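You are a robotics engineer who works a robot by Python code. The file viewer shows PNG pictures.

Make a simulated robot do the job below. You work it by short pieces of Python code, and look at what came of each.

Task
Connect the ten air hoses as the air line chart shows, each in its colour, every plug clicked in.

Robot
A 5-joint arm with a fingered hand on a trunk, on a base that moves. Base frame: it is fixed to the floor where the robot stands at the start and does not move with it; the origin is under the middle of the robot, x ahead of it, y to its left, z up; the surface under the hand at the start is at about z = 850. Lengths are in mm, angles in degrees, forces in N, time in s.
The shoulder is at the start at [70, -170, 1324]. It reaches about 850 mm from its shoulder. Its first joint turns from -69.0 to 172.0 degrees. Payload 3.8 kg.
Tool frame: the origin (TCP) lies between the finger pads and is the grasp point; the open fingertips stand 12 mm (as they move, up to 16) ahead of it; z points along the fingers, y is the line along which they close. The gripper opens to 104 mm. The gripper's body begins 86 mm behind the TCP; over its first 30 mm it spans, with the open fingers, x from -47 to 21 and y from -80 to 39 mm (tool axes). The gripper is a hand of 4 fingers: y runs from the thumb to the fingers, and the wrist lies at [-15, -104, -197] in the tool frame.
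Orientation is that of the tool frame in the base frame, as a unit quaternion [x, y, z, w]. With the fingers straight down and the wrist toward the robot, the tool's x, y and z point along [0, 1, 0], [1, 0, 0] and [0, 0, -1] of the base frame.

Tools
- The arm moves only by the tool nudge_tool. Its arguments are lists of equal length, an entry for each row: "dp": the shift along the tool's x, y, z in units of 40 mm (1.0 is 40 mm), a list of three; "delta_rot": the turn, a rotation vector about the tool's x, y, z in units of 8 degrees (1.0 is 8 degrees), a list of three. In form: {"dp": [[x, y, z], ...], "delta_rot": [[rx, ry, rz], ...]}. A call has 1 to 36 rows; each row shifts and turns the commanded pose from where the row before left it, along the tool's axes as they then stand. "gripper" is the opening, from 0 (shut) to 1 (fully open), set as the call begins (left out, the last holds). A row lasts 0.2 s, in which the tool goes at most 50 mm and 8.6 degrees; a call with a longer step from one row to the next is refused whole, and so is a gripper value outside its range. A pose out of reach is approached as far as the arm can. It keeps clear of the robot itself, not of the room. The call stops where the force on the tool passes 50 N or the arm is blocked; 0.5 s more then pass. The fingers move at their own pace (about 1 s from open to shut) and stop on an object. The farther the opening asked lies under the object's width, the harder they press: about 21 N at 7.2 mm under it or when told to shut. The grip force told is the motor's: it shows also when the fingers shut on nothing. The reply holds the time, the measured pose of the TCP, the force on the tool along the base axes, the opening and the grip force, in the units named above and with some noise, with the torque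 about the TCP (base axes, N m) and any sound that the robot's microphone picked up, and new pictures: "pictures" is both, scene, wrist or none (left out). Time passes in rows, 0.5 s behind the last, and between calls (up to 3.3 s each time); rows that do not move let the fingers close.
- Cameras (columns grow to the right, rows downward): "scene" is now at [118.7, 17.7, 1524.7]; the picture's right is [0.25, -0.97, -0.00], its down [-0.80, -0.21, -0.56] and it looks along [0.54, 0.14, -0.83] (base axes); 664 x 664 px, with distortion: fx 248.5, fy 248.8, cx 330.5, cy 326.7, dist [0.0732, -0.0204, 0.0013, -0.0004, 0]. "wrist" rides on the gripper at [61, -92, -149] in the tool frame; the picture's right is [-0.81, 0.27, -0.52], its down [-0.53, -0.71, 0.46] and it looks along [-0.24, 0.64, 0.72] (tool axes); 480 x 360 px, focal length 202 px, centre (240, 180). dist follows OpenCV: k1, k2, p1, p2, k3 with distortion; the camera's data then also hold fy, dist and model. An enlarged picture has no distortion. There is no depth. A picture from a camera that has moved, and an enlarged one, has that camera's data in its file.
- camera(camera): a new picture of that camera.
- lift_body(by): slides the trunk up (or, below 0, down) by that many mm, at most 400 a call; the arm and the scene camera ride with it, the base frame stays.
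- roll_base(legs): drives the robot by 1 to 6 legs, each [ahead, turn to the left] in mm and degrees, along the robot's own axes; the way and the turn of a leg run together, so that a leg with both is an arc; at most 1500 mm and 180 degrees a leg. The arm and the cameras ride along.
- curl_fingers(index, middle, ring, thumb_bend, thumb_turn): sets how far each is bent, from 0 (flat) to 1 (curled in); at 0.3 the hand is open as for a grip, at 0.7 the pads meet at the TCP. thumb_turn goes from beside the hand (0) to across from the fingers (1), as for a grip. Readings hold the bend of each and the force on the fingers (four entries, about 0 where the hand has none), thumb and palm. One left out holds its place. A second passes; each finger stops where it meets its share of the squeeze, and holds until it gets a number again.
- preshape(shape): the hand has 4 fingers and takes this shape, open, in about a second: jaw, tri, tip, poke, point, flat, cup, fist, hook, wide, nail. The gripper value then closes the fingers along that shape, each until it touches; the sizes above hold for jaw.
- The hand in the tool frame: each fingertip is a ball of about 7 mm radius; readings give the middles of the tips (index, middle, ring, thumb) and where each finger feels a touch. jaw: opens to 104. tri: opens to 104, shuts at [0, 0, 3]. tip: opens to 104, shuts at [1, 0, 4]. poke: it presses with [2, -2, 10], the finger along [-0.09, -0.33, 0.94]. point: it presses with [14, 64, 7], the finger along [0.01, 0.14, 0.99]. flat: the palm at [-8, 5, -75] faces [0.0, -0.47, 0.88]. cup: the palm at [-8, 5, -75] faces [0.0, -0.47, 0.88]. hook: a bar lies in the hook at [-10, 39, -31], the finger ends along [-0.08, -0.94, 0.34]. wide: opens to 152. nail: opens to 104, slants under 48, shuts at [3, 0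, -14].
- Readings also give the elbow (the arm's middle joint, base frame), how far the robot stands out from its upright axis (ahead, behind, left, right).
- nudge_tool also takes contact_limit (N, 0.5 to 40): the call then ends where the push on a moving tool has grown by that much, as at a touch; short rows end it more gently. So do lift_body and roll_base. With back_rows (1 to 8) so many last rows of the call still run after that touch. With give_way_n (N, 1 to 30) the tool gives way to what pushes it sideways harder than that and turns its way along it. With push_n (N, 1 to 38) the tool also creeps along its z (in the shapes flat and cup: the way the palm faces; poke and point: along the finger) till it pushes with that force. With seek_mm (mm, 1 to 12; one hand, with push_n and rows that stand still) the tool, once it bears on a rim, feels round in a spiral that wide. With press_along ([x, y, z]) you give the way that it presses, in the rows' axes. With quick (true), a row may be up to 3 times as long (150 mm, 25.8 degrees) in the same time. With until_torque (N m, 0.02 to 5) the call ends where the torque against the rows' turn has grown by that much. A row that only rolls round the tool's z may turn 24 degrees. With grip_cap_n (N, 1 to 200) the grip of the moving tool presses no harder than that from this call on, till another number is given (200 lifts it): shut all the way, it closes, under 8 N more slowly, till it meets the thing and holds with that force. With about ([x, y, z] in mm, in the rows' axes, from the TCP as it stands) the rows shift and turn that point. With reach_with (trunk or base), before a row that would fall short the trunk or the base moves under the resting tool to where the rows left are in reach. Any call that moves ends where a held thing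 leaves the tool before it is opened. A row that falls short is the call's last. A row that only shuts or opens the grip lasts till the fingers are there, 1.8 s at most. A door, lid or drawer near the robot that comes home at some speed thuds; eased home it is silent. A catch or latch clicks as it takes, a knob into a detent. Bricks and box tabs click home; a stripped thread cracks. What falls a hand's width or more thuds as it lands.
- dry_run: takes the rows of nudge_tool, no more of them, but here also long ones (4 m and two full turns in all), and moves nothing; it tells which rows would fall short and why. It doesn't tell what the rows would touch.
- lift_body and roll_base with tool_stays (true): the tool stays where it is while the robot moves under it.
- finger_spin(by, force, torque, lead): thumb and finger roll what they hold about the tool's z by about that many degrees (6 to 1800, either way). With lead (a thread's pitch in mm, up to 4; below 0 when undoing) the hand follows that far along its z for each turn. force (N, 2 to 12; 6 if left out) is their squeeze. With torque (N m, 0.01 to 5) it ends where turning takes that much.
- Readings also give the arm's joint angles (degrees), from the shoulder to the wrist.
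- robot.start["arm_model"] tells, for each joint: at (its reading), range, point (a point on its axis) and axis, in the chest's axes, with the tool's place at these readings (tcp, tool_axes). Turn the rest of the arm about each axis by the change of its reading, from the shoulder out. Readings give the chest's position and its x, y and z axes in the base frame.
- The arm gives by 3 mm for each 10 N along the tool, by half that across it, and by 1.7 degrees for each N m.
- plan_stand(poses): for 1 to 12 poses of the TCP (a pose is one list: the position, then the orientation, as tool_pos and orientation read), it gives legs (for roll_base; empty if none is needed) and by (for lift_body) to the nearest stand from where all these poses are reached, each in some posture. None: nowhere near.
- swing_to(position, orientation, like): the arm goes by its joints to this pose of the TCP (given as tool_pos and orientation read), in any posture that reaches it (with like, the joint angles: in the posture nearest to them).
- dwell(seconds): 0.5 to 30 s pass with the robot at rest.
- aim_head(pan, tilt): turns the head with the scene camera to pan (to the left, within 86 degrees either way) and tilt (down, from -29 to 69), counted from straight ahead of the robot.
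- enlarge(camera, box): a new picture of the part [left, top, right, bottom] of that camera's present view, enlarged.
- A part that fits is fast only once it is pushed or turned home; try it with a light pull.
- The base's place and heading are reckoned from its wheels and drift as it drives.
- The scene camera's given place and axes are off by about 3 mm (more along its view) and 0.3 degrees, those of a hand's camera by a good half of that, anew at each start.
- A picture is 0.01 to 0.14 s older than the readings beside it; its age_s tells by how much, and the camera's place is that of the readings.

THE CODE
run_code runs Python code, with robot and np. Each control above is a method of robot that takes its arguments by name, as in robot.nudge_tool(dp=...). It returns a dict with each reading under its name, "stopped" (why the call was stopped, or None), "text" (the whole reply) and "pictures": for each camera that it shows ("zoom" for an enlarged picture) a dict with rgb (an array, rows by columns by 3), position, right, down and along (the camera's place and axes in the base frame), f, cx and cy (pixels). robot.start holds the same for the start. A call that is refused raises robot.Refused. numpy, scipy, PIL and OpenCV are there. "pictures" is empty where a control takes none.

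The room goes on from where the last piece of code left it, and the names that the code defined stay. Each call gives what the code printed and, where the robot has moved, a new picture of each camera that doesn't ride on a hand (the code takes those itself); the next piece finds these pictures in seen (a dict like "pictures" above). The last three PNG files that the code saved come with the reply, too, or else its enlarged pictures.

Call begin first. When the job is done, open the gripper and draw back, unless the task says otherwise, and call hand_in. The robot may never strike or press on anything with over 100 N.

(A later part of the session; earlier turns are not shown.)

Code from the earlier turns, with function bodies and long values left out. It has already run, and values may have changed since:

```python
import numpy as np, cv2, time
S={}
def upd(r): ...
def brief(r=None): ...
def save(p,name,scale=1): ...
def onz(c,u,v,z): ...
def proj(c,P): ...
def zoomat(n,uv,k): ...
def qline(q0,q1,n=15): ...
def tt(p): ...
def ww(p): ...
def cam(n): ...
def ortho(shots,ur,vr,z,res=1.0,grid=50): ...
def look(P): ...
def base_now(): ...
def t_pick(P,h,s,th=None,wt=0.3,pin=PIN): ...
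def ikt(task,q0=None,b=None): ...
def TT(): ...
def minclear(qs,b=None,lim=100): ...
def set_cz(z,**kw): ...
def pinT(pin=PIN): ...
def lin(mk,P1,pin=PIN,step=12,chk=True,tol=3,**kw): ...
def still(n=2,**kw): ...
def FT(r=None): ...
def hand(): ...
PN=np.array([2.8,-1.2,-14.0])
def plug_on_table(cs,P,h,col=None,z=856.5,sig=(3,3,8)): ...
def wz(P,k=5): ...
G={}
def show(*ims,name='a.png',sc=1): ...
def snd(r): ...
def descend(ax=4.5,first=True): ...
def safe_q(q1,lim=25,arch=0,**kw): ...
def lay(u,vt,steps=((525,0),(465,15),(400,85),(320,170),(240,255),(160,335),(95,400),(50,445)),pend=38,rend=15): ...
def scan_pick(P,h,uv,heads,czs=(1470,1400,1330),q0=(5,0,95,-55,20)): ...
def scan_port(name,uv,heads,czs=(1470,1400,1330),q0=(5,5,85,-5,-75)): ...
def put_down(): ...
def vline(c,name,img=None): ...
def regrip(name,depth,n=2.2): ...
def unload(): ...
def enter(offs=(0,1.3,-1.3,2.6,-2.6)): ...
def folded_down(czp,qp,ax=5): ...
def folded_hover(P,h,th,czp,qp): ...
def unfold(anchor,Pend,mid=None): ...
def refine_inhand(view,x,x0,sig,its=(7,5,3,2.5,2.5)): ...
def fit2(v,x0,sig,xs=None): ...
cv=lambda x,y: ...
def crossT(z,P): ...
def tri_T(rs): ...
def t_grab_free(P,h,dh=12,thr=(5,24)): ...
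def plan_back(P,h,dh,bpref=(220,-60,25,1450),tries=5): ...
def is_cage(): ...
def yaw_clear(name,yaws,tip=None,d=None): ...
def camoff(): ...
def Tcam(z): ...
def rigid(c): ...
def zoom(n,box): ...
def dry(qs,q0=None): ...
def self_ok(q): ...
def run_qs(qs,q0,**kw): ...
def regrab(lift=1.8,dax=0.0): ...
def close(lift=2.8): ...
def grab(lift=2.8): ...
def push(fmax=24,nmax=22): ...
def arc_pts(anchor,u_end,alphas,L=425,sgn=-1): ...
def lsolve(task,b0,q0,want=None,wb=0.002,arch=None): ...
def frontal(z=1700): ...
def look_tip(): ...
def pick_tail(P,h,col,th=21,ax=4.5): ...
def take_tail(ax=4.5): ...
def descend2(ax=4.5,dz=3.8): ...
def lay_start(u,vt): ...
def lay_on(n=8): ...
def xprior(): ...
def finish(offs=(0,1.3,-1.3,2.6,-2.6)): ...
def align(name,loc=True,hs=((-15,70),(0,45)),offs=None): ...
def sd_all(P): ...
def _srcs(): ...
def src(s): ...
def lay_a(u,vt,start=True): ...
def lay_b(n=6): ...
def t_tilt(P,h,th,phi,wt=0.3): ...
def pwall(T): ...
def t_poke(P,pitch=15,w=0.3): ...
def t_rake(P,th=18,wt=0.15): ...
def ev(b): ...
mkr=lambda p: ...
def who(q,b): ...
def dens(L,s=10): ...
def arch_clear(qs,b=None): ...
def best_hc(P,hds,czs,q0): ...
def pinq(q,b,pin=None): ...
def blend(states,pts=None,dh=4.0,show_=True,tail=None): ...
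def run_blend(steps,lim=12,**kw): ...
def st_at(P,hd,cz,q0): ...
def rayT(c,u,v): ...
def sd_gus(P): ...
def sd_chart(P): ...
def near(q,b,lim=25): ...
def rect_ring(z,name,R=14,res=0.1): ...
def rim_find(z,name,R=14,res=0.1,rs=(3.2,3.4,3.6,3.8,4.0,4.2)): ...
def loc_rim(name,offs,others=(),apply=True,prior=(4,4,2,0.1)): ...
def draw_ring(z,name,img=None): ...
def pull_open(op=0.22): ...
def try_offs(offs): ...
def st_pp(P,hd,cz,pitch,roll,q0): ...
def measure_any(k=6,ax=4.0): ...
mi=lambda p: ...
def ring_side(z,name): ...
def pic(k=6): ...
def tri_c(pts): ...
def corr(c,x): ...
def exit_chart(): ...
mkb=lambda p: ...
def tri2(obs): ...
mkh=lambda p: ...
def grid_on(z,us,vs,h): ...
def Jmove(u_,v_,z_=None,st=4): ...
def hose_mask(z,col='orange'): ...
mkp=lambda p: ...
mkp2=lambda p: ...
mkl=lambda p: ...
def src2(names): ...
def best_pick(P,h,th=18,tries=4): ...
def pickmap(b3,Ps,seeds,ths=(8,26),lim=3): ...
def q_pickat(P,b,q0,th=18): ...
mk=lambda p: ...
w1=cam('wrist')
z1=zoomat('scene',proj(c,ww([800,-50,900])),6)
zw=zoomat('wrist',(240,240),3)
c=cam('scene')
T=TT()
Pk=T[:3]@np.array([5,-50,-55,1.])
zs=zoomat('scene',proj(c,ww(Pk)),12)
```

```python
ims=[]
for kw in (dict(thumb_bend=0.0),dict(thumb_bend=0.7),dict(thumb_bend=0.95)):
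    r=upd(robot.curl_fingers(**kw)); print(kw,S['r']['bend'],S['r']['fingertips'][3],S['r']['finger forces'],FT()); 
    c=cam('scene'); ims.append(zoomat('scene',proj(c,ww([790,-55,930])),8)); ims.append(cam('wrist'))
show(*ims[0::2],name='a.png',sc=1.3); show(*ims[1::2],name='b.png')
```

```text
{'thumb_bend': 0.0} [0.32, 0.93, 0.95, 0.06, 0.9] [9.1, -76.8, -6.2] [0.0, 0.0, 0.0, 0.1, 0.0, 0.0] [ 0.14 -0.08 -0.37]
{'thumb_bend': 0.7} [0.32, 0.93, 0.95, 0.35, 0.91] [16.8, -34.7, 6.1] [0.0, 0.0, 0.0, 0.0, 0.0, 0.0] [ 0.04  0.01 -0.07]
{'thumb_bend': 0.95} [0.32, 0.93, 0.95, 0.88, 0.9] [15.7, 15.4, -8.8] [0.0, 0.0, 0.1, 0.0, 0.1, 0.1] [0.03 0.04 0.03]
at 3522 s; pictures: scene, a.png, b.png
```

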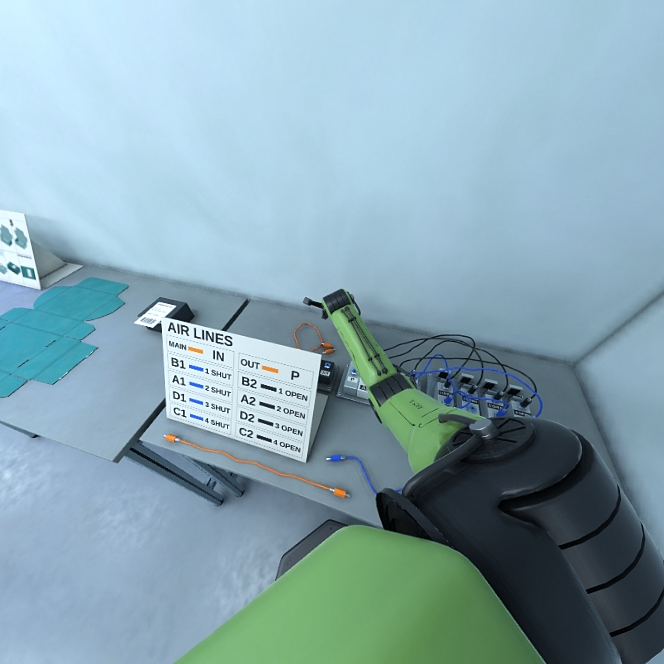

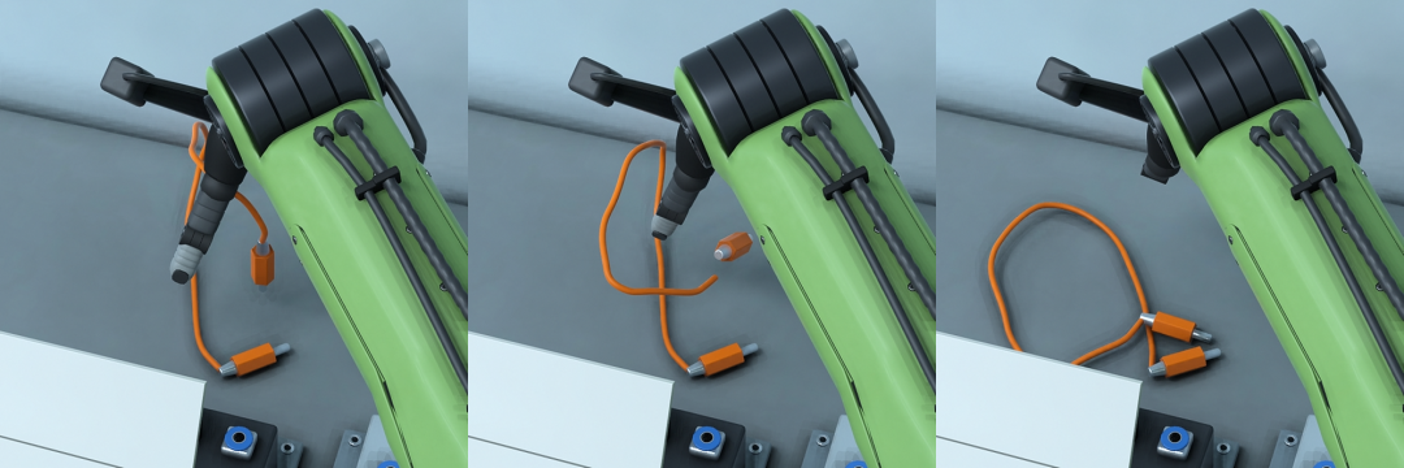

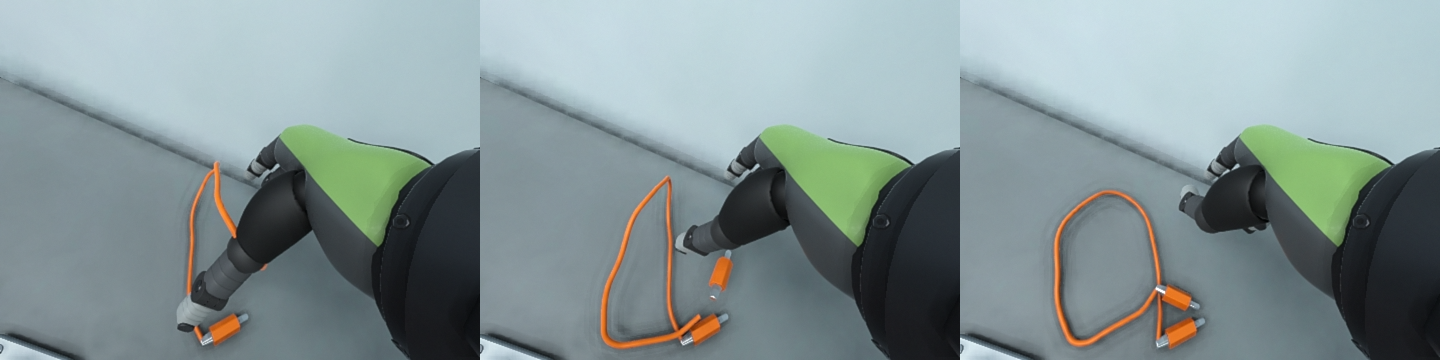

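```python
print(snd(S['r']))
upd(robot.preshape(shape='nail')); still(3,gripper=0.3); print(S['r']['bend'],S['r']['shape'])
zw=zoomat('wrist',(200,300),3); c=cam('scene'); zs=zoomat('scene',proj(c,ww([770,-80,857])),10)
save(zw,'a.png',1.5); save(zs,'b.png')
```

```text
[]
[0.7, 0.93, 0.95, 0.5, 1.0] nail
at 3525 s; pictures: scene, a.png, b.png
```

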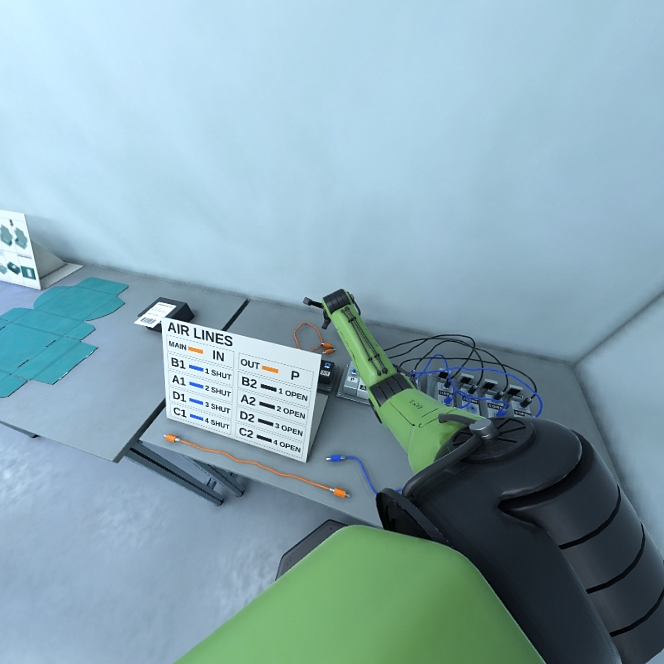

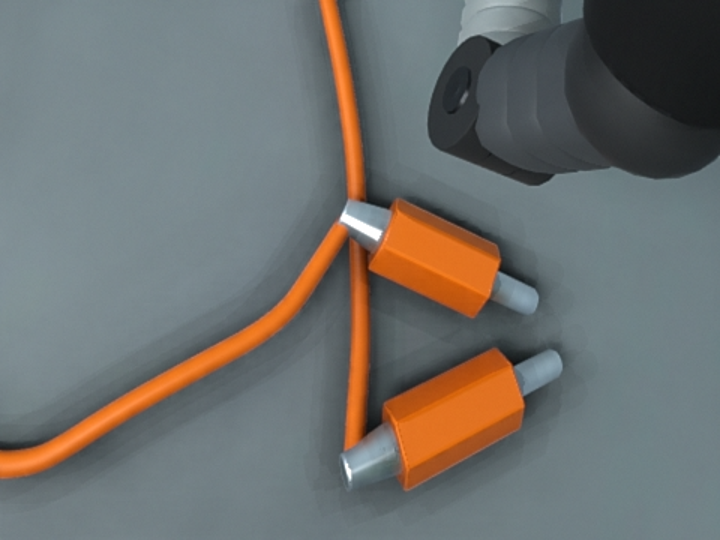

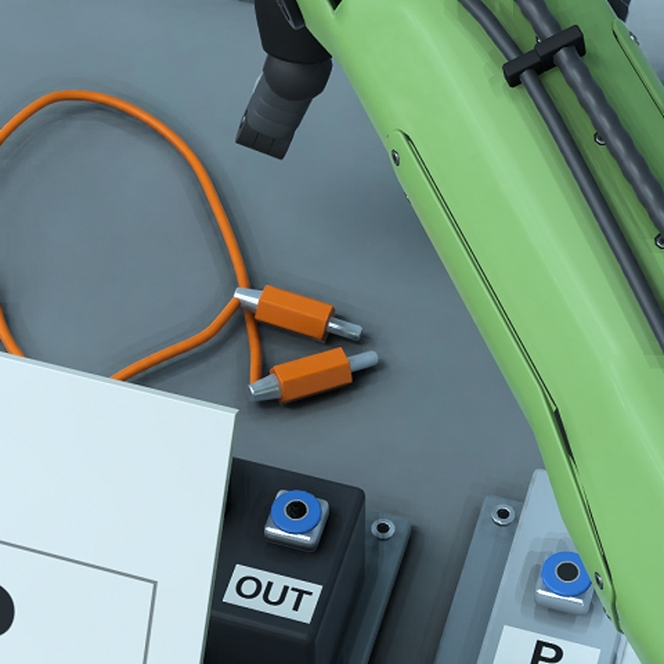

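```python
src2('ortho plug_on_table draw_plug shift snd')
w=zoom('wrist',[40,150,320,360])
im=ortho([w],(690,920),(-170,90),854,3.0); print(im.shape); save(im,'a.png')
for P,h in (((785,-95),-105),((755,-98),-58)):
    z=wz([P[0],P[1],856.5],4); print(plug_on_table([z],np.array([P[0],P[1],856.5]),h,'orange'))
```

```text
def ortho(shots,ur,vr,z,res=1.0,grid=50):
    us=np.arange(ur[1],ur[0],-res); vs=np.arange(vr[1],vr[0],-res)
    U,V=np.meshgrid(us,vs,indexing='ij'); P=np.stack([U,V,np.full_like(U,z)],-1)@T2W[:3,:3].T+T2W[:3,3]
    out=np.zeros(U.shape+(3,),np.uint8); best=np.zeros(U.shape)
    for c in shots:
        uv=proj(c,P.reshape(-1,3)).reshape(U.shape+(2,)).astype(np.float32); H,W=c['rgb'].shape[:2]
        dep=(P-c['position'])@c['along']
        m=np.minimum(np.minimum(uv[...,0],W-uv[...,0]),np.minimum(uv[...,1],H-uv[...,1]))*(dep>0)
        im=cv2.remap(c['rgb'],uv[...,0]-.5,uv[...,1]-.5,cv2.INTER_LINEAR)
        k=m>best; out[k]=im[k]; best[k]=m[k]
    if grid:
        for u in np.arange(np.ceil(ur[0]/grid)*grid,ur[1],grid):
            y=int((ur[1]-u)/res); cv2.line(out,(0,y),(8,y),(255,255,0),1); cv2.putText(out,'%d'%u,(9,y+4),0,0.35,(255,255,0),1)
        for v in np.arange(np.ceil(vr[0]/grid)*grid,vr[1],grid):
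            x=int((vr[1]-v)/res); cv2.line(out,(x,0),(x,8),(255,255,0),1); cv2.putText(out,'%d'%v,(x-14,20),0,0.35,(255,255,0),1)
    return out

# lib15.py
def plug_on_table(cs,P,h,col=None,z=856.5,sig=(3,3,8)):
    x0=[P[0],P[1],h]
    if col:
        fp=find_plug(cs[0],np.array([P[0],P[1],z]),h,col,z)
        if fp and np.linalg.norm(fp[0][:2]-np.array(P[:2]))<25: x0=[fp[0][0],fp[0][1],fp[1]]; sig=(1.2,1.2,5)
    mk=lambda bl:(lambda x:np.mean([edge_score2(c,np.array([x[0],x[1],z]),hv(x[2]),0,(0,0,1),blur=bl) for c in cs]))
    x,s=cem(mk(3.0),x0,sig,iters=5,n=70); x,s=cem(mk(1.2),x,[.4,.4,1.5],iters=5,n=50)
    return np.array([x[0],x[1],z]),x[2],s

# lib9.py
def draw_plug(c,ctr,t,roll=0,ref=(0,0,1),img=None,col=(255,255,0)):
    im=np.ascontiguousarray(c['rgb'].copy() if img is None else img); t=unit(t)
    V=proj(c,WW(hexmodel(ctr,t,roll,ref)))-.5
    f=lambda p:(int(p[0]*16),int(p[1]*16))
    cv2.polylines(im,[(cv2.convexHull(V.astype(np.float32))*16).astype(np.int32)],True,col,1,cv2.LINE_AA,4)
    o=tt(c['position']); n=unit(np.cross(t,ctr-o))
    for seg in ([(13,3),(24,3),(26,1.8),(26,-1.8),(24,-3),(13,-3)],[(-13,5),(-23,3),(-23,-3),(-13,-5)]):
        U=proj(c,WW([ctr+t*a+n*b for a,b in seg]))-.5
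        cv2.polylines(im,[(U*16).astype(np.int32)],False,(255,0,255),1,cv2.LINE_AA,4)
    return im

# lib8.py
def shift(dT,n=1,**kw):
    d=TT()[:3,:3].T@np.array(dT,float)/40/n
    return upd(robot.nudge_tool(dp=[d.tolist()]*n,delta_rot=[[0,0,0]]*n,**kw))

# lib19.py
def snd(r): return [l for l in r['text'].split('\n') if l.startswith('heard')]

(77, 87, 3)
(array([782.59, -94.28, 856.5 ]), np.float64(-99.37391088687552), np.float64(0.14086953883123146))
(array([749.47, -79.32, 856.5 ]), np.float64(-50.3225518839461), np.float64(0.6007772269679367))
at 3525 s; pictures: a.png
```

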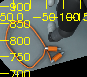

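```python
im=ortho([w],(690,920),(-170,90),854,0.33); print(im.shape); save(im,'a.png')
```

```text
(697, 788, 3)
at 3525 s; pictures: a.png
```

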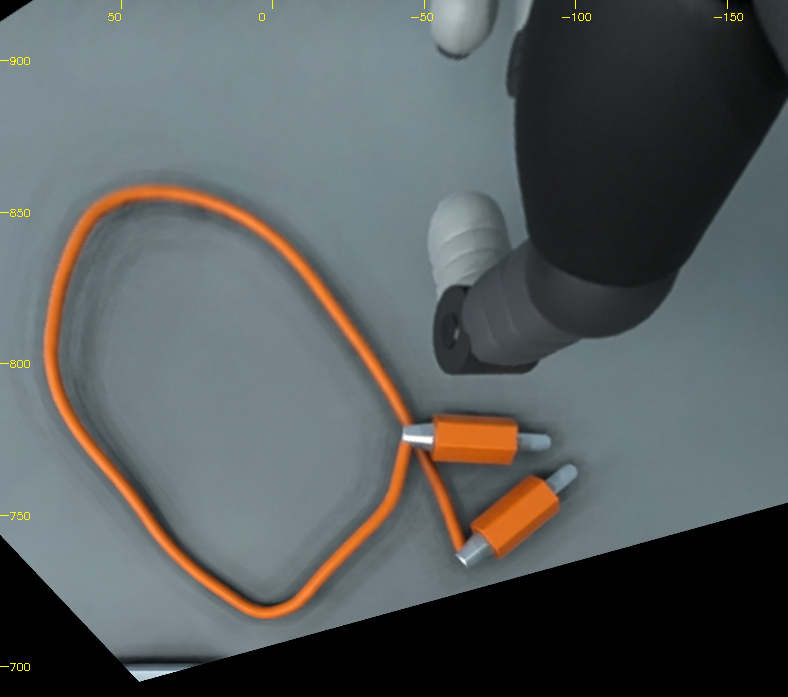

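```python
for hd in (48,56,64):
    print(hd); r_=pickmap([129,-306,hd],[(848,12),(856,35),(835,-2),(812,-25)],[(np.array([28,15,65,-55,55.]),1300)],lim=200,ths=(8,30))
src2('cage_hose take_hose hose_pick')
import subprocess
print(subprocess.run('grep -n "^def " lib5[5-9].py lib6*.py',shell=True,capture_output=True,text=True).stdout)
```

```text
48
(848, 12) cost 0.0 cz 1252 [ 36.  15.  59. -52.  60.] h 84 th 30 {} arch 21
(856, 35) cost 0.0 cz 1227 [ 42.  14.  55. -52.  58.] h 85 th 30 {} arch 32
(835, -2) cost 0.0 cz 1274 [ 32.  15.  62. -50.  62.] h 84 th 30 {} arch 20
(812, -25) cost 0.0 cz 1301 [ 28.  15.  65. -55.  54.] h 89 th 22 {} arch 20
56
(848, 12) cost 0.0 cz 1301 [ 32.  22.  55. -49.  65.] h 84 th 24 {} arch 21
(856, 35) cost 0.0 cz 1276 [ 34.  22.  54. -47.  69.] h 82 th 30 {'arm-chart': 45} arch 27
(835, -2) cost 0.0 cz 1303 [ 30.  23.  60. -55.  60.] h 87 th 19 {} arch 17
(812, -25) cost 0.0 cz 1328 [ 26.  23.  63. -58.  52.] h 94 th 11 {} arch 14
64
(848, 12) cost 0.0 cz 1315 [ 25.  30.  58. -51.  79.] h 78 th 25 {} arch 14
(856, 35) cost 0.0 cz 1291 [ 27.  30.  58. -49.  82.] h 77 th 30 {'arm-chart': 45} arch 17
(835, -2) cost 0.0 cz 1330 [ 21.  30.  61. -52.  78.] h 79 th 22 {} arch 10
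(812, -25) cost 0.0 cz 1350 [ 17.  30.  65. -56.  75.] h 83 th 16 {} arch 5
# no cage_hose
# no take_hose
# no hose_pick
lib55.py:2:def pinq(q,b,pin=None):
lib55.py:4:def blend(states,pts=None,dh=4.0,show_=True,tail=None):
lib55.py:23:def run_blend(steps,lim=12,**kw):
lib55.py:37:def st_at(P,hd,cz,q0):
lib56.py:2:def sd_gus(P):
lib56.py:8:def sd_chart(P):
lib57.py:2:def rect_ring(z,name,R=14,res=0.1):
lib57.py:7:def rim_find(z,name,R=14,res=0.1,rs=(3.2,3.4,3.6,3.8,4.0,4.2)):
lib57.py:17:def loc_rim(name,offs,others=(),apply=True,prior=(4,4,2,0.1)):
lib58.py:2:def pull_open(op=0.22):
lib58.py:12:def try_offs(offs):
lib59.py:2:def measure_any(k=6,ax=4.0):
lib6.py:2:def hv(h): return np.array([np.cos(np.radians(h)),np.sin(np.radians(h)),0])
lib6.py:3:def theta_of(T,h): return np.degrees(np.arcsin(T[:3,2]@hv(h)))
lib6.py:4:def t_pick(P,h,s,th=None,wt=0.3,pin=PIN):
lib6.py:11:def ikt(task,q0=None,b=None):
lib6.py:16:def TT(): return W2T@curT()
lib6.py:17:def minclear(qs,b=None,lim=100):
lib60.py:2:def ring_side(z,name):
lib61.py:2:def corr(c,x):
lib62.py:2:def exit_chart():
at 3525 s; pictures: none, as the robot has not moved
```

```python
b=base_now(); b[3]=1250
qh,e,h_,th_=q_pickat(np.array([852,20,858.5]),b,[38,15,58,-52,60],th=27); print(qh,e,h_,th_,minclear([qh],b))
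G.update(P=np.array([852,20,856.5]),h=h_,th=th_)
mk=lambda p:t_pick(p,G['h'],1,G['th'],wt=0.03,pin=PN); G['mk']=mk
q1,e=ikt(mk(G['P']+[0,0,50]),qh,b); print(q1,e,minclear([q1],b))
# posture first (it is 95 mm higher with the present trunk), then the trunk down
print(minclear(qline(S['q'],q1,10)),arch_clear(qline(S['q'],q1,10)),pinq(q1,base_now()))
safe_q(q1,gripper=0.25); set_cz(1250,contact_limit=5); still(2); print(pinT(PN),S['r']['stopped'])
w=zoom('wrist',[100,100,380,310]); im=ortho([w],(780,900),(-50,90),852,0.25); save(im,'a.png')
```

```text
[ 39.88  14.35  54.59 -51.83  55.98] 1.7256059165516726e-12 86.29986822934512 27.0000000000138 {'hand-table': 0, 'arm-blocks': 54, 'hand-blocks': 73, 'arm-chart': 52, 'hand-wall': 41}
[ 41.26  14.96  62.15 -61.61  54.83] 0.040627854574605896 {'hand-table': 48, 'arm-blocks': 71, 'arm-chart': 46, 'hand-wall': 41}
{'hand-table': 83, 'hand-blocks': 95, 'arm-chart': 29, 'hand-wall': 41} 9.66139881378352 [ 852.     20.   1002.79]
[852.74  20.72 906.83] None
at 3533 s; pictures: scene, a.png
```

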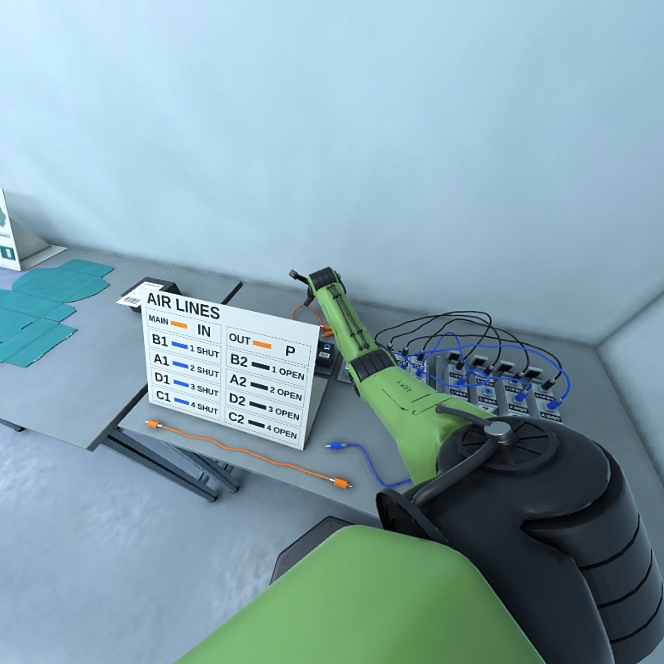

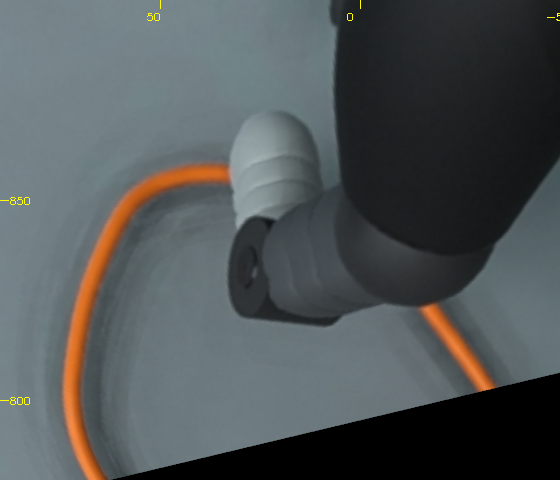

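```python
G['P']=np.array([852.5,20,856.5])
descend(ax=0)
dn=TT()[:3,:3].T@[0,0,-1.]
r=still(10,gripper=0.0,grip_cap_n=6,push_n=3,press_along=dn.tolist()); hand(); print(r.get('touch'),FT())
lin(G['mk'],pinT(PN)+[0,0,30],pin=PN,step=5,chk=False,tol=5); still(2); hand()
save(cam('wrist'),'a.png',1.5)
```

```text
above [-1.23 -0.29  7.75] theta 26.9 y [ 1.   -0.07 -0.  ] want [ 1.   -0.06  0.  ]
down [-0.21  0.89  2.24] [-0.12 -0.28  2.12] [1.4, 0.0, 0.0, 0.0, 1.4, 0.0] [[-2.9, 19.4, -8.4], None, None, [-2.0, -23.0, -6.3]]
w 0.0 ff 6.2 fF [0.0, 0.1, 0.0, 0.0, 2.4, 0.0] tips [4.4, 3.9, -14.4] [1.7, -10.5, -15.5]
[None, None, None, [-1.1, -7.3, -8.5]] [-0.38 -0.11  2.78]
w 0.0 ff 2.5 fF [0.0, 0.0, 0.1, 0.0, 0.0, 0.1] tips [4.9, 4.0, -13.1] [1.7, -10.5, -15.5]
at 3543 s; pictures: scene, a.png
```

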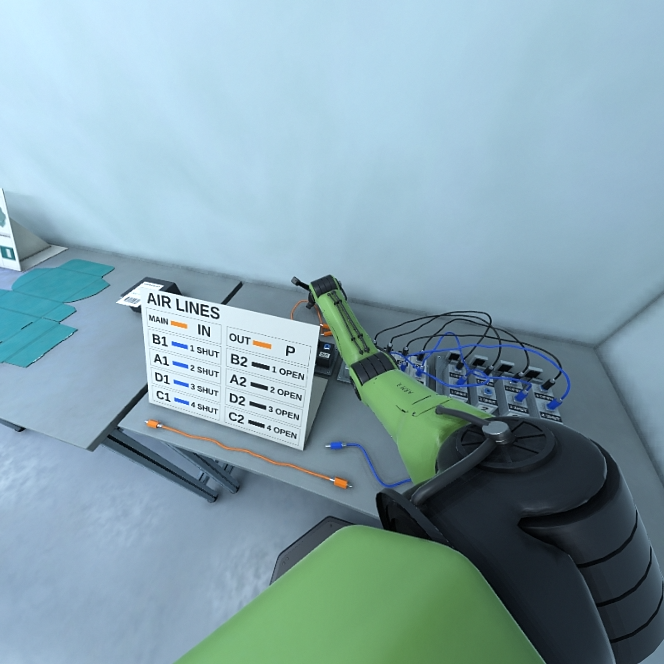

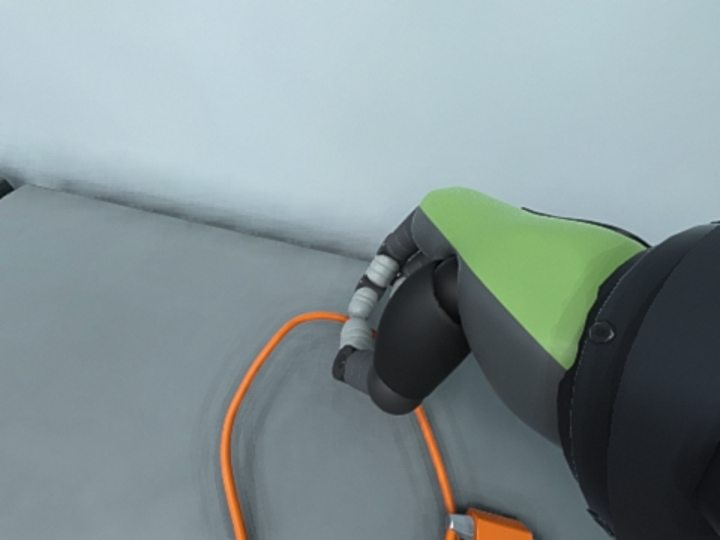

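```python
w=zoom('wrist',[100,140,380,350]); im=ortho([w],(740,900),(-90,100),852,0.3); show(im,wz(pinT(PN),5),sc=1.5)
```

```text
at 3543 s; pictures: a.png
```

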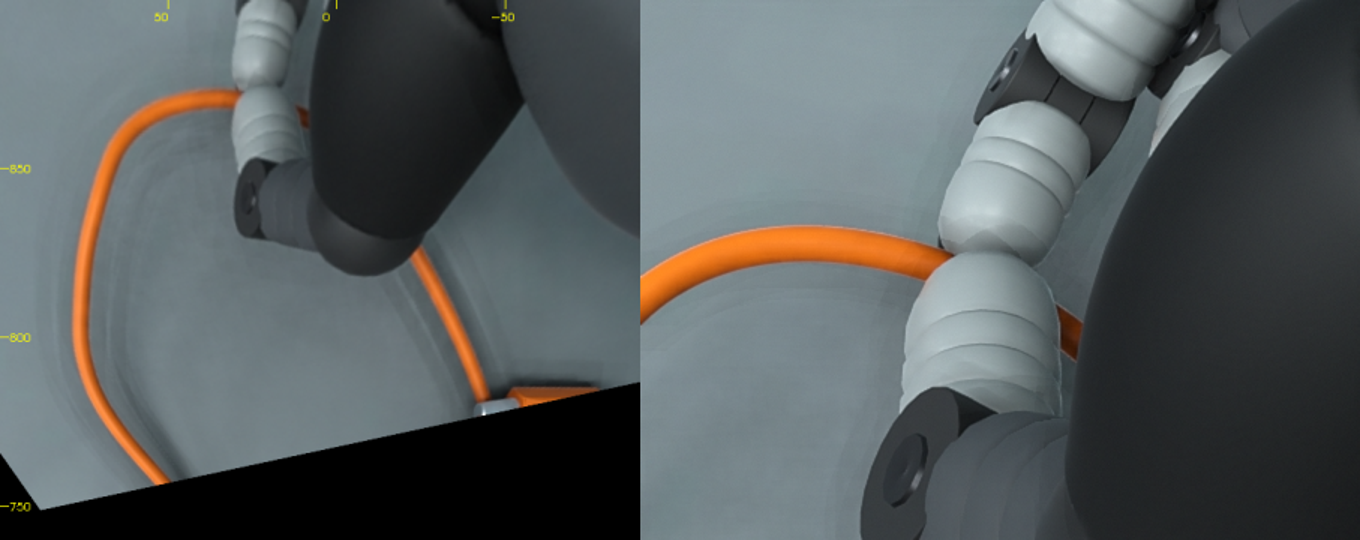

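```python
b=base_now(); sts=[]; q=S['q']
for P,cz in (((835,10,980),1360),((815,10,1100),1478),((810,20,1225),1478)):
    bb=b.copy(); bb[3]=cz; q,e,h,th=q_pickat(np.array(P,float),bb,q,th=22); print(q.round(0),e,h,th); sts.append((b[2],cz,q))
steps=blend(sts)
run_blend(steps); brief()
c=look(ww([800,0,1020])); z1=zoomat('scene',proj(c,ww([800,0,1040])),3.2); save(z1,'a.png'); save(cam('wrist'),'b.png',1.5)
```

```text
[ 37.  14.  63. -60.  51.] 2.8564838549147584e-14 89.75620276452366 21.999999999999968
[ 34.  14.  69. -63.  51.] 2.67073956491381e-13 90.91263579528425 21.999999999999968
[ 42.  14.  81. -83.  49.] 2.454435711613705e-13 90.43522382690935 22.000000000000004
48 1279 [ 39.  15.  61. -58.  55.] P [848.  18. 910.] d [0.1 1.  0.2] mid [848.  18. 883.] {'hand-table': 24, 'hand-wall': 41} 29 | {'arm-chart': 41} 25 
48 1306 [ 39.  15.  61. -59.  53.] P [843.  15. 933.] d [0.1 1.  0.2] mid [843.  15. 906.] {'arm-chart': 41} 25 | {'arm-chart': 31} 27 
48 1333 [ 38.  15.  62. -60.  52.] P [839.  13. 957.] d [0.1 1.  0.2] mid [839.  13. 929.] {'arm-chart': 31} 27 | {'arm-chart': 24} 35 
48 1360 [ 37.  14.  63. -60.  51.] P [835.  10. 980.] d [0.  1.  0.2] mid [835.  10. 953.] {'arm-chart': 24} 34 | {'arm-chart': 25} 47 
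48 1390 [ 37.  14.  65. -61.  51.] P [ 830.   10. 1010.] d [0.  1.  0.2] mid [830.  10. 980.] {'arm-chart': 23} 45 | {'arm-chart': 35} 64 
48 1419 [ 36.  14.  66. -62.  51.] P [ 825.   10. 1040.] d [0.  1.  0.2] mid [ 825.   10. 1010.] {'arm-chart': 33} 61 | {} 83 
48 1448 [ 35.  14.  68. -63.  51.] P [ 820.   10. 1070.] d [0.  1.  0.2] mid [ 820.   10. 1040.] {} 81 | {} 104 
48 1478 [ 34.  14.  69. -63.  51.] P [ 815.   10. 1100.] d [0.  1.  0.2] mid [ 815.   10. 1070.] {} 102 | {} 127 
48 1478 [ 36.  14.  75. -70.  50.] P [ 813.   13. 1142.] d [0.  1.  0.2] mid [ 813.   13. 1142.] {} 134 | {} 134 
48 1478 [ 39.  14.  79. -77.  50.] P [ 812.   17. 1183.] d [0.  1.  0.2] mid [ 812.   17. 1183.] {} 144 | {} 144 
48 1478 [ 42.  14.  81. -83.  49.] P [ 810.   20. 1225.] d [0.  1.  0.2] mid [ 810.   20. 1225.] {} 148 | {} 148 
t 3558.7 p [738.5, 342.5, 1210.4] q [ 42.3  14.1  81.2 -83.   49.6] F [0.4, 1.0, -0.6] w 0.0 ff 2.3 base [241.1, -229.9, 71.1] cz 1477.1 stop None
   >> joints allow a turn about the tool's z of: [0.0, 0.0]
at 3560 s; pictures: scene, a.png, b.png
```

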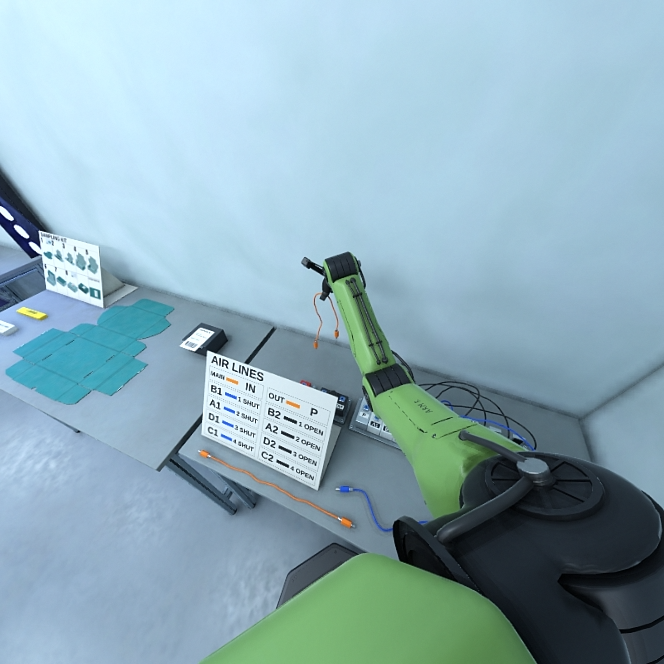

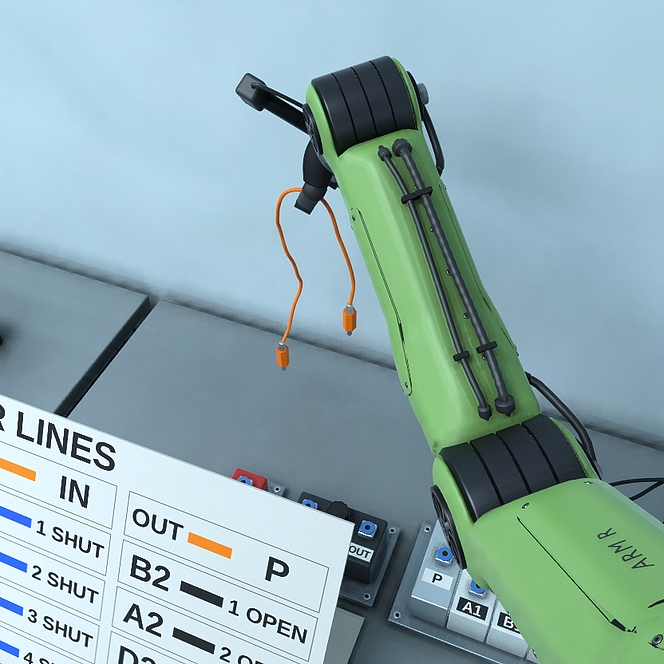

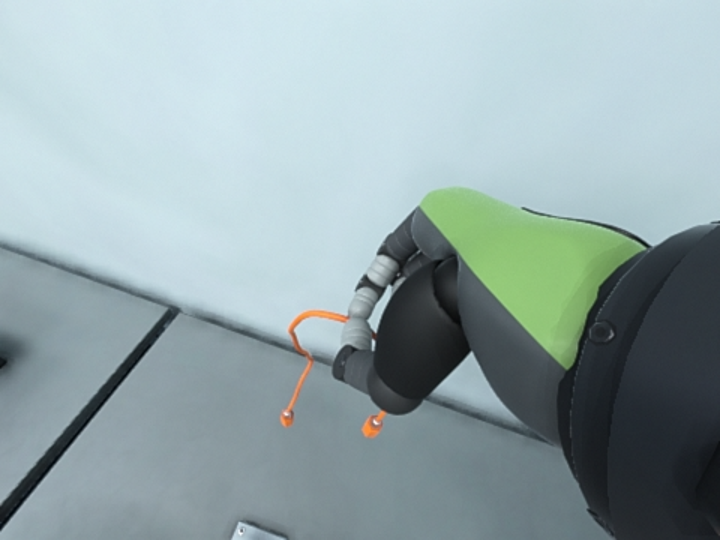

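```python
wc=zoom('wrist',[0,0,480,360])
print('tail',tri2([(z1,(282,356)),(wc,(287/1.5,419/1.5))]),'head',tri2([(z1,(349,320)),(wc,(372/1.5,428/1.5))]),pinT(PN))
```

```text
tail (array([804. ,  64.3, 967.1]), 0.7) head (array([ 801.4,  -22.5, 1066.9]), 0.9) [ 810.77   19.86 1224.71]
at 3560 s; pictures: 4235_zoom.png
```

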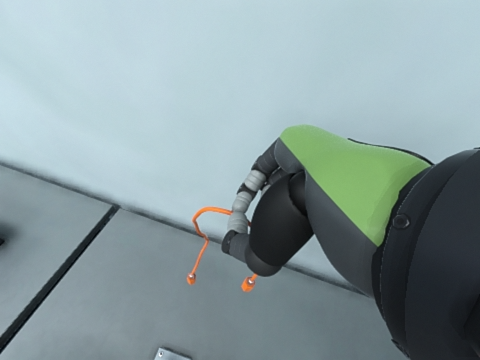

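```python
b=base_now(); sts=[]; q=S['q']
for P in ((805,-25,1180),(805,-35,1133),(805,-60,1115),(806,-88,1088),(812,-108,1060)):
    q,e,h,th=q_pickat(np.array(P,float),b,q,th=20); sts.append((b[2],b[3],q))
steps=blend(sts)
run_blend(steps[:1]); upd(robot.dwell(seconds=1.5)); run_blend(steps[1:]); brief()
c=cam('scene'); z1=zoomat('scene',proj(c,ww([800,-60,940])),4); save(z1,'a.png'); save(cam('wrist'),'b.png',1.5)
```

```text
48 1477 [ 38.  16.  84. -83.  51.] P [ 808.   -3. 1202.] d [0.1 1.  0.2] mid [ 808.   -3. 1202.] {} 138 | {} 138 
48 1477 [ 34.  17.  86. -82.  53.] P [ 805.  -25. 1180.] d [0.1 1.  0.2] mid [ 805.  -25. 1180.] {} 122 | {} 122 
48 1477 [ 30.  18.  83. -75.  54.] P [ 805.  -35. 1133.] d [0.1 1.  0.2] mid [ 805.  -35. 1133.] {} 108 | {} 108 
48 1477 [ 26.  19.  85. -74.  58.] P [ 805.  -60. 1115.] d [0.1 1.  0.2] mid [ 805.  -60. 1115.] {} 96 | {} 96 
48 1477 [ 22.  22.  85. -72.  62.] P [ 806.  -88. 1088.] d [0.2 1.  0.2] mid [ 806.  -88. 1088.] {} 86 | {} 86 
48 1477 [ 19.  23.  82. -67.  65.] P [ 812. -108. 1060.] d [0.2 1.  0.2] mid [ 812. -108. 1060.] {} 75 | {} 75 
t 3567.0 p [791.0, 226.8, 1044.6] q [ 19.7  22.7  82.  -67.3  64.9] F [-0.2, 1.0, -0.5] w 0.0 ff 3.1 base [241.1, -229.9, 71.1] cz 1477.1 stop None
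   >> joints allow a turn about the tool's z of: [0.0, 0.0]
at 3567 s; pictures: scene, a.png, b.png
```

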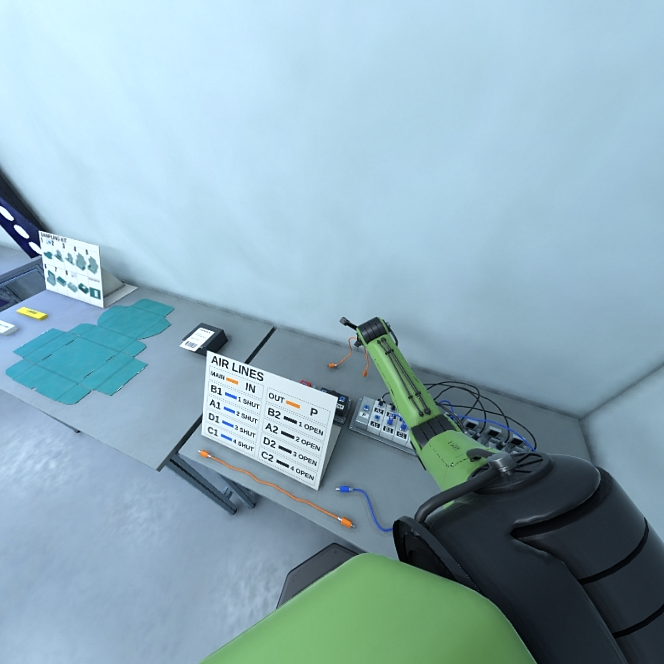

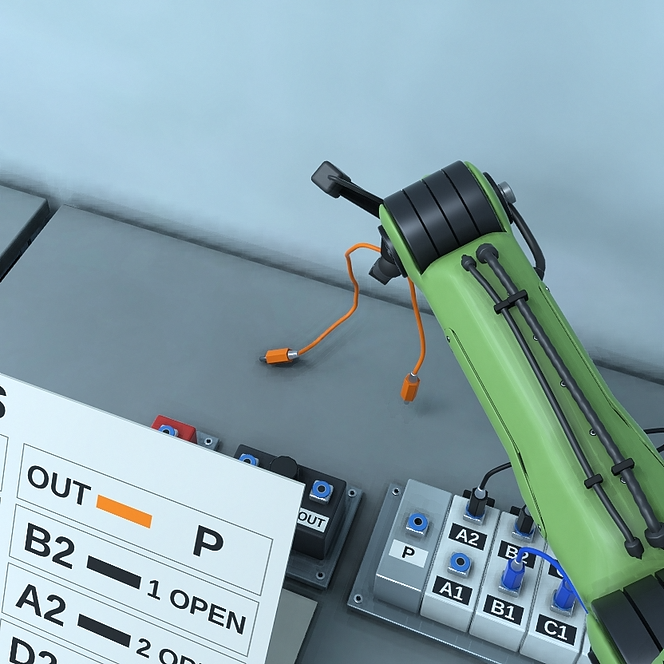

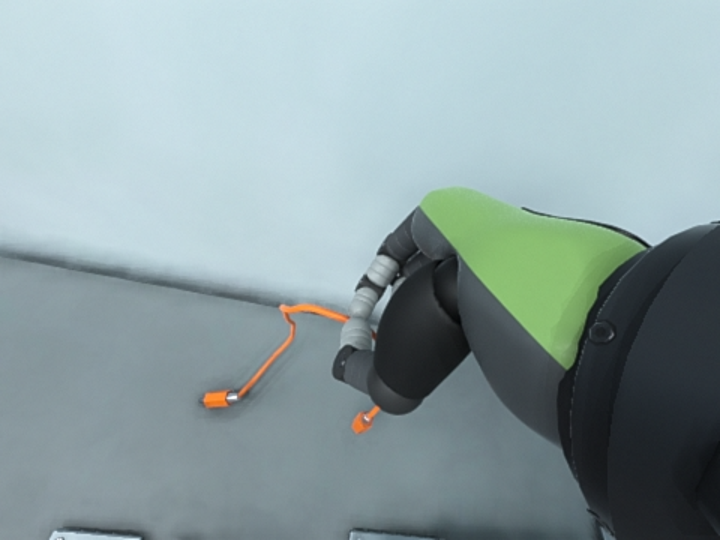

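```python
b=base_now(); sts=[]; q=S['q']
for P,cz in (((812,-140,1045),1477),((825,-150,1010),1477),((845,-140,975),1450),((855,-125,935),1420)):
    bb=b.copy(); bb[3]=cz; q,e,h,th=q_pickat(np.array(P,float),bb,q,th=20); sts.append((b[2],cz,q))
steps=blend(sts)
run_blend(steps); brief()
c=cam('scene'); z1=zoomat('scene',proj(c,ww([810,-80,900])),4.5); save(z1,'a.png'); save(cam('wrist'),'b.png',1.5)
```

```text
48 1477 [ 16.  25.  84. -66.  70.] P [ 812. -140. 1045.] d [0.3 0.9 0.2] mid [ 812. -140. 1045.] {} 58 | {} 57 
48 1477 [ 16.  25.  75. -58.  70.] P [ 825. -150. 1010.] d [0.3 0.9 0.2] mid [ 825. -150. 1010.] {} 25 | {} 25 
48 1450 [ 21.  24.  67. -54.  67.] P [ 845. -140.  975.] d [0.3 0.9 0.2] mid [ 845. -140. 1002.] {} 32 | {} 22 
48 1420 [ 25.  23.  59. -49.  64.] P [ 855. -125.  935.] d [0.2 1.  0.2] mid [ 855. -125.  965.] {'hand-wall': 40} 28 | {'hand-wall': 40} 16 
t 3576.4 p [835.4, 227.3, 921.8] q [ 24.7  22.9  59.4 -49.5  63.7] F [0.6, -0.2, 0.1] w 0.0 ff 3.1 base [241.1, -229.8, 71.1] cz 1419.9 stop None
at 3576 s; pictures: scene, a.png, b.png
```

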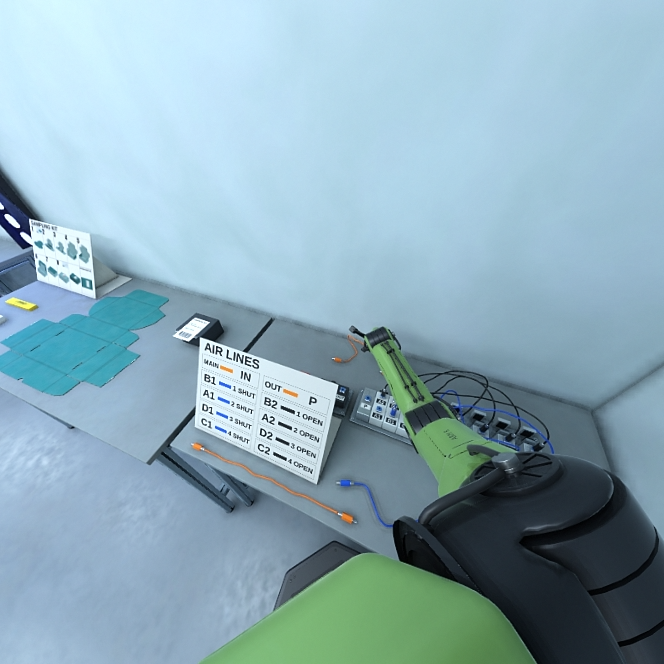

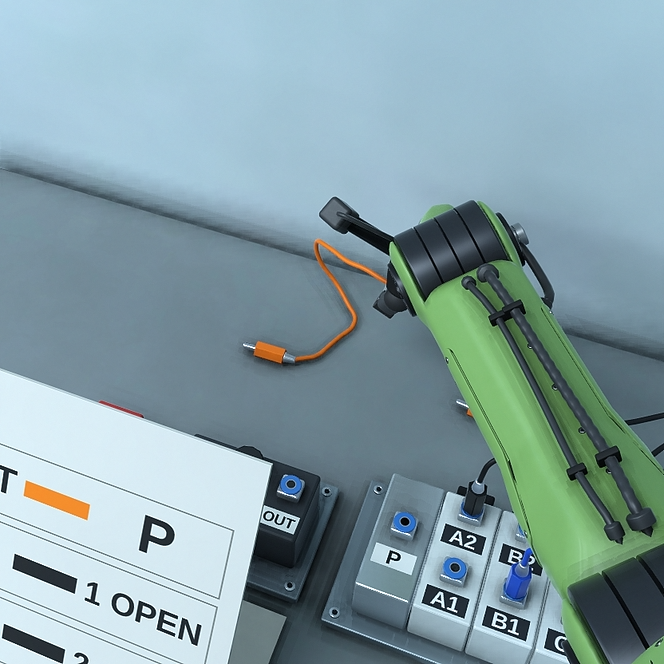

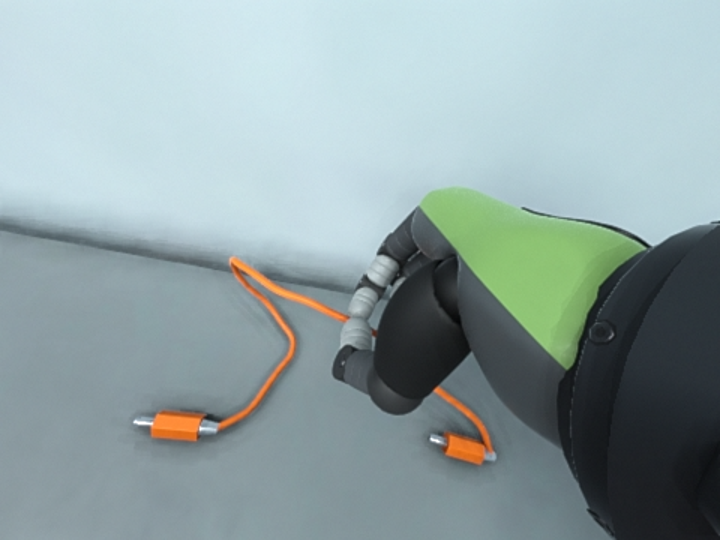

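```python
b=base_now(); bb=b.copy(); bb[3]=1400
q,e,h,th=q_pickat(np.array([858,-135,892.]),bb,S['q'],th=18); steps=blend([(b[2],1400,q)]); run_blend(steps)
still(6,gripper=0.7); print(FT(),S['r']['finger forces']); w1=cam('wrist')
set_cz(1478,contact_limit=3); still(2,gripper=0.25); w2=cam('wrist'); show(w1,w2,sc=1.4)
```

```text
48 1400 [ 26.  23.  53. -45.  61.] P [ 858. -135.  892.] d [0.2 1.  0.1] mid [ 858. -135.  912.] {'hand-wall': 36} 3 | {'hand-table': 33, 'hand-wall': 36} -11 
[ 0.18 -0.   -0.02] [0.0, 0.0, 0.0, 0.1, 0.0, 0.0]
at 3587 s; pictures: scene, a.png
```

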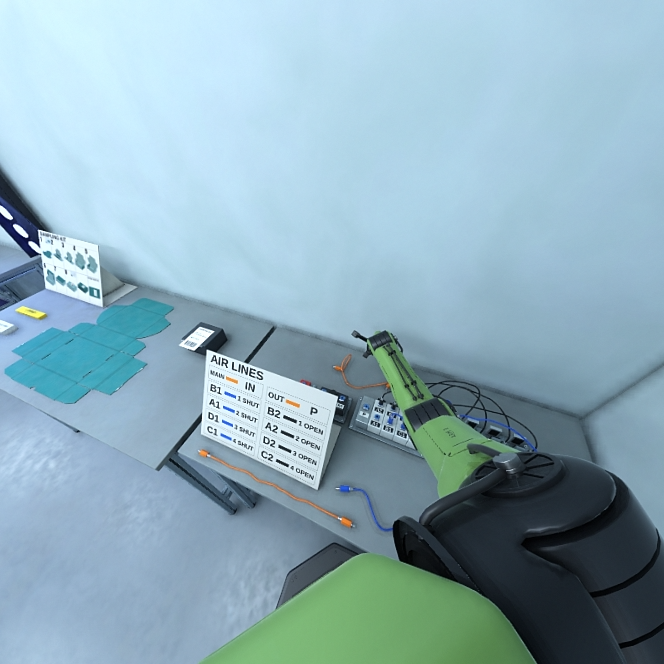

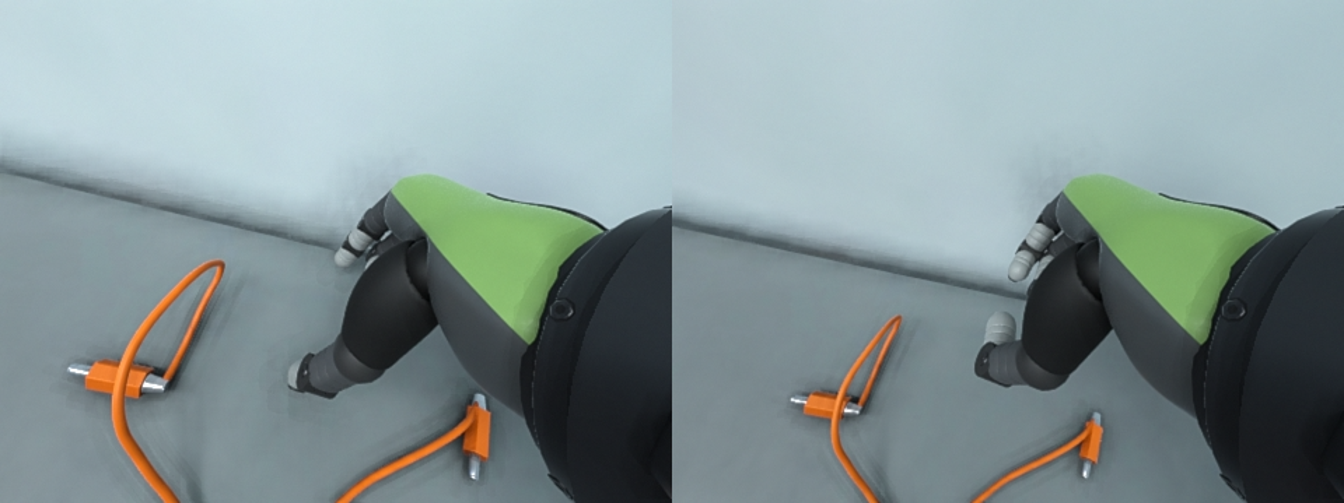

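```python
c=cam('scene'); z1=zoomat('scene',proj(c,ww([800,-70,870])),7); save(z1,'a.png')
wc=zoom('wrist',[40,180,280,360]); save(wc,'b.png',1.5)
```

```text
at 3587 s; pictures: a.png, b.png
```

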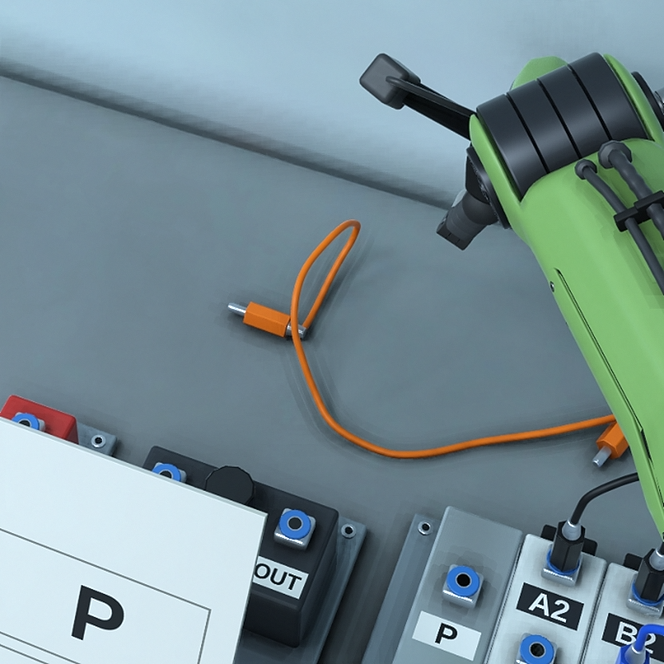

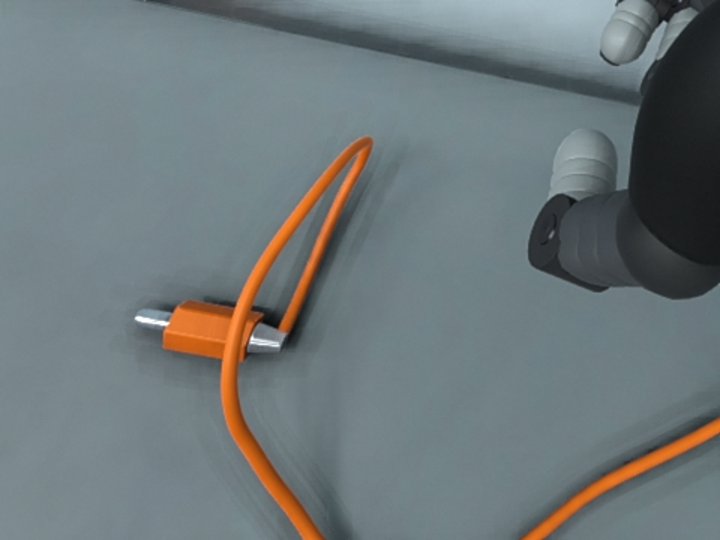

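```python
from scipy.interpolate import interp1d
def curve3(cA,ptsA,cB,ptsB):
    B=np.array(ptsB,float); s=np.r_[0,np.cumsum(np.linalg.norm(np.diff(B,axis=0),axis=1))]; Bd=interp1d(s,B,axis=0)(np.linspace(0,s[-1],300))
    for p in ptsA:
        r=[tri2([(cA,p),(cB,b)]) for b in Bd[::2]]; r=[x for x in r if 845<x[0][2]<1000]
        x=min(r,key=lambda x:x[1]); print(p,x)
curve3(wc,[(367/1.5,140/1.5),(330/1.5,175/1.5),(280/1.5,238/1.5),(243/1.5,305/1.5),(230/1.5,380/1.5),(245/1.5,440/1.5),(300/1.5,520/1.5)],z1,[(357,224),(345,224),(320,250),(302,275),(295,305),(298,345),(312,390),(335,428),(365,447),(400,455)])
print(tt(onz(wc,205/1.5,329/1.5,856.5)),tt(onz(z1,266,320,856.5)))
```

```text
(244.66666666666666, 93.33333333333333) (array([868.7, -63.2, 887.8]), 0.9)
(220.0, 116.66666666666667) (array([842.6, -63.2, 918.3]), 0.2)
(186.66666666666666, 158.66666666666666) (array([822.5, -56.3, 917.6]), 0.0)
(162.0, 203.33333333333334) (array([801.4, -59.3, 936.7]), 0.0)
(153.33333333333334, 253.33333333333334) (array([783. , -75. , 984.3]), 0.0)
(163.33333333333334, 293.3333333333333) (array([776.8, -60.3, 881.2]), 0.1)
(200.0, 346.6666666666667) (array([760.1, -79.6, 861.6]), 0.0)
[805.03 -29.59 856.89] [805.12 -29.74 856.89]
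at 3587 s; pictures: none, as the robot has not moved
```

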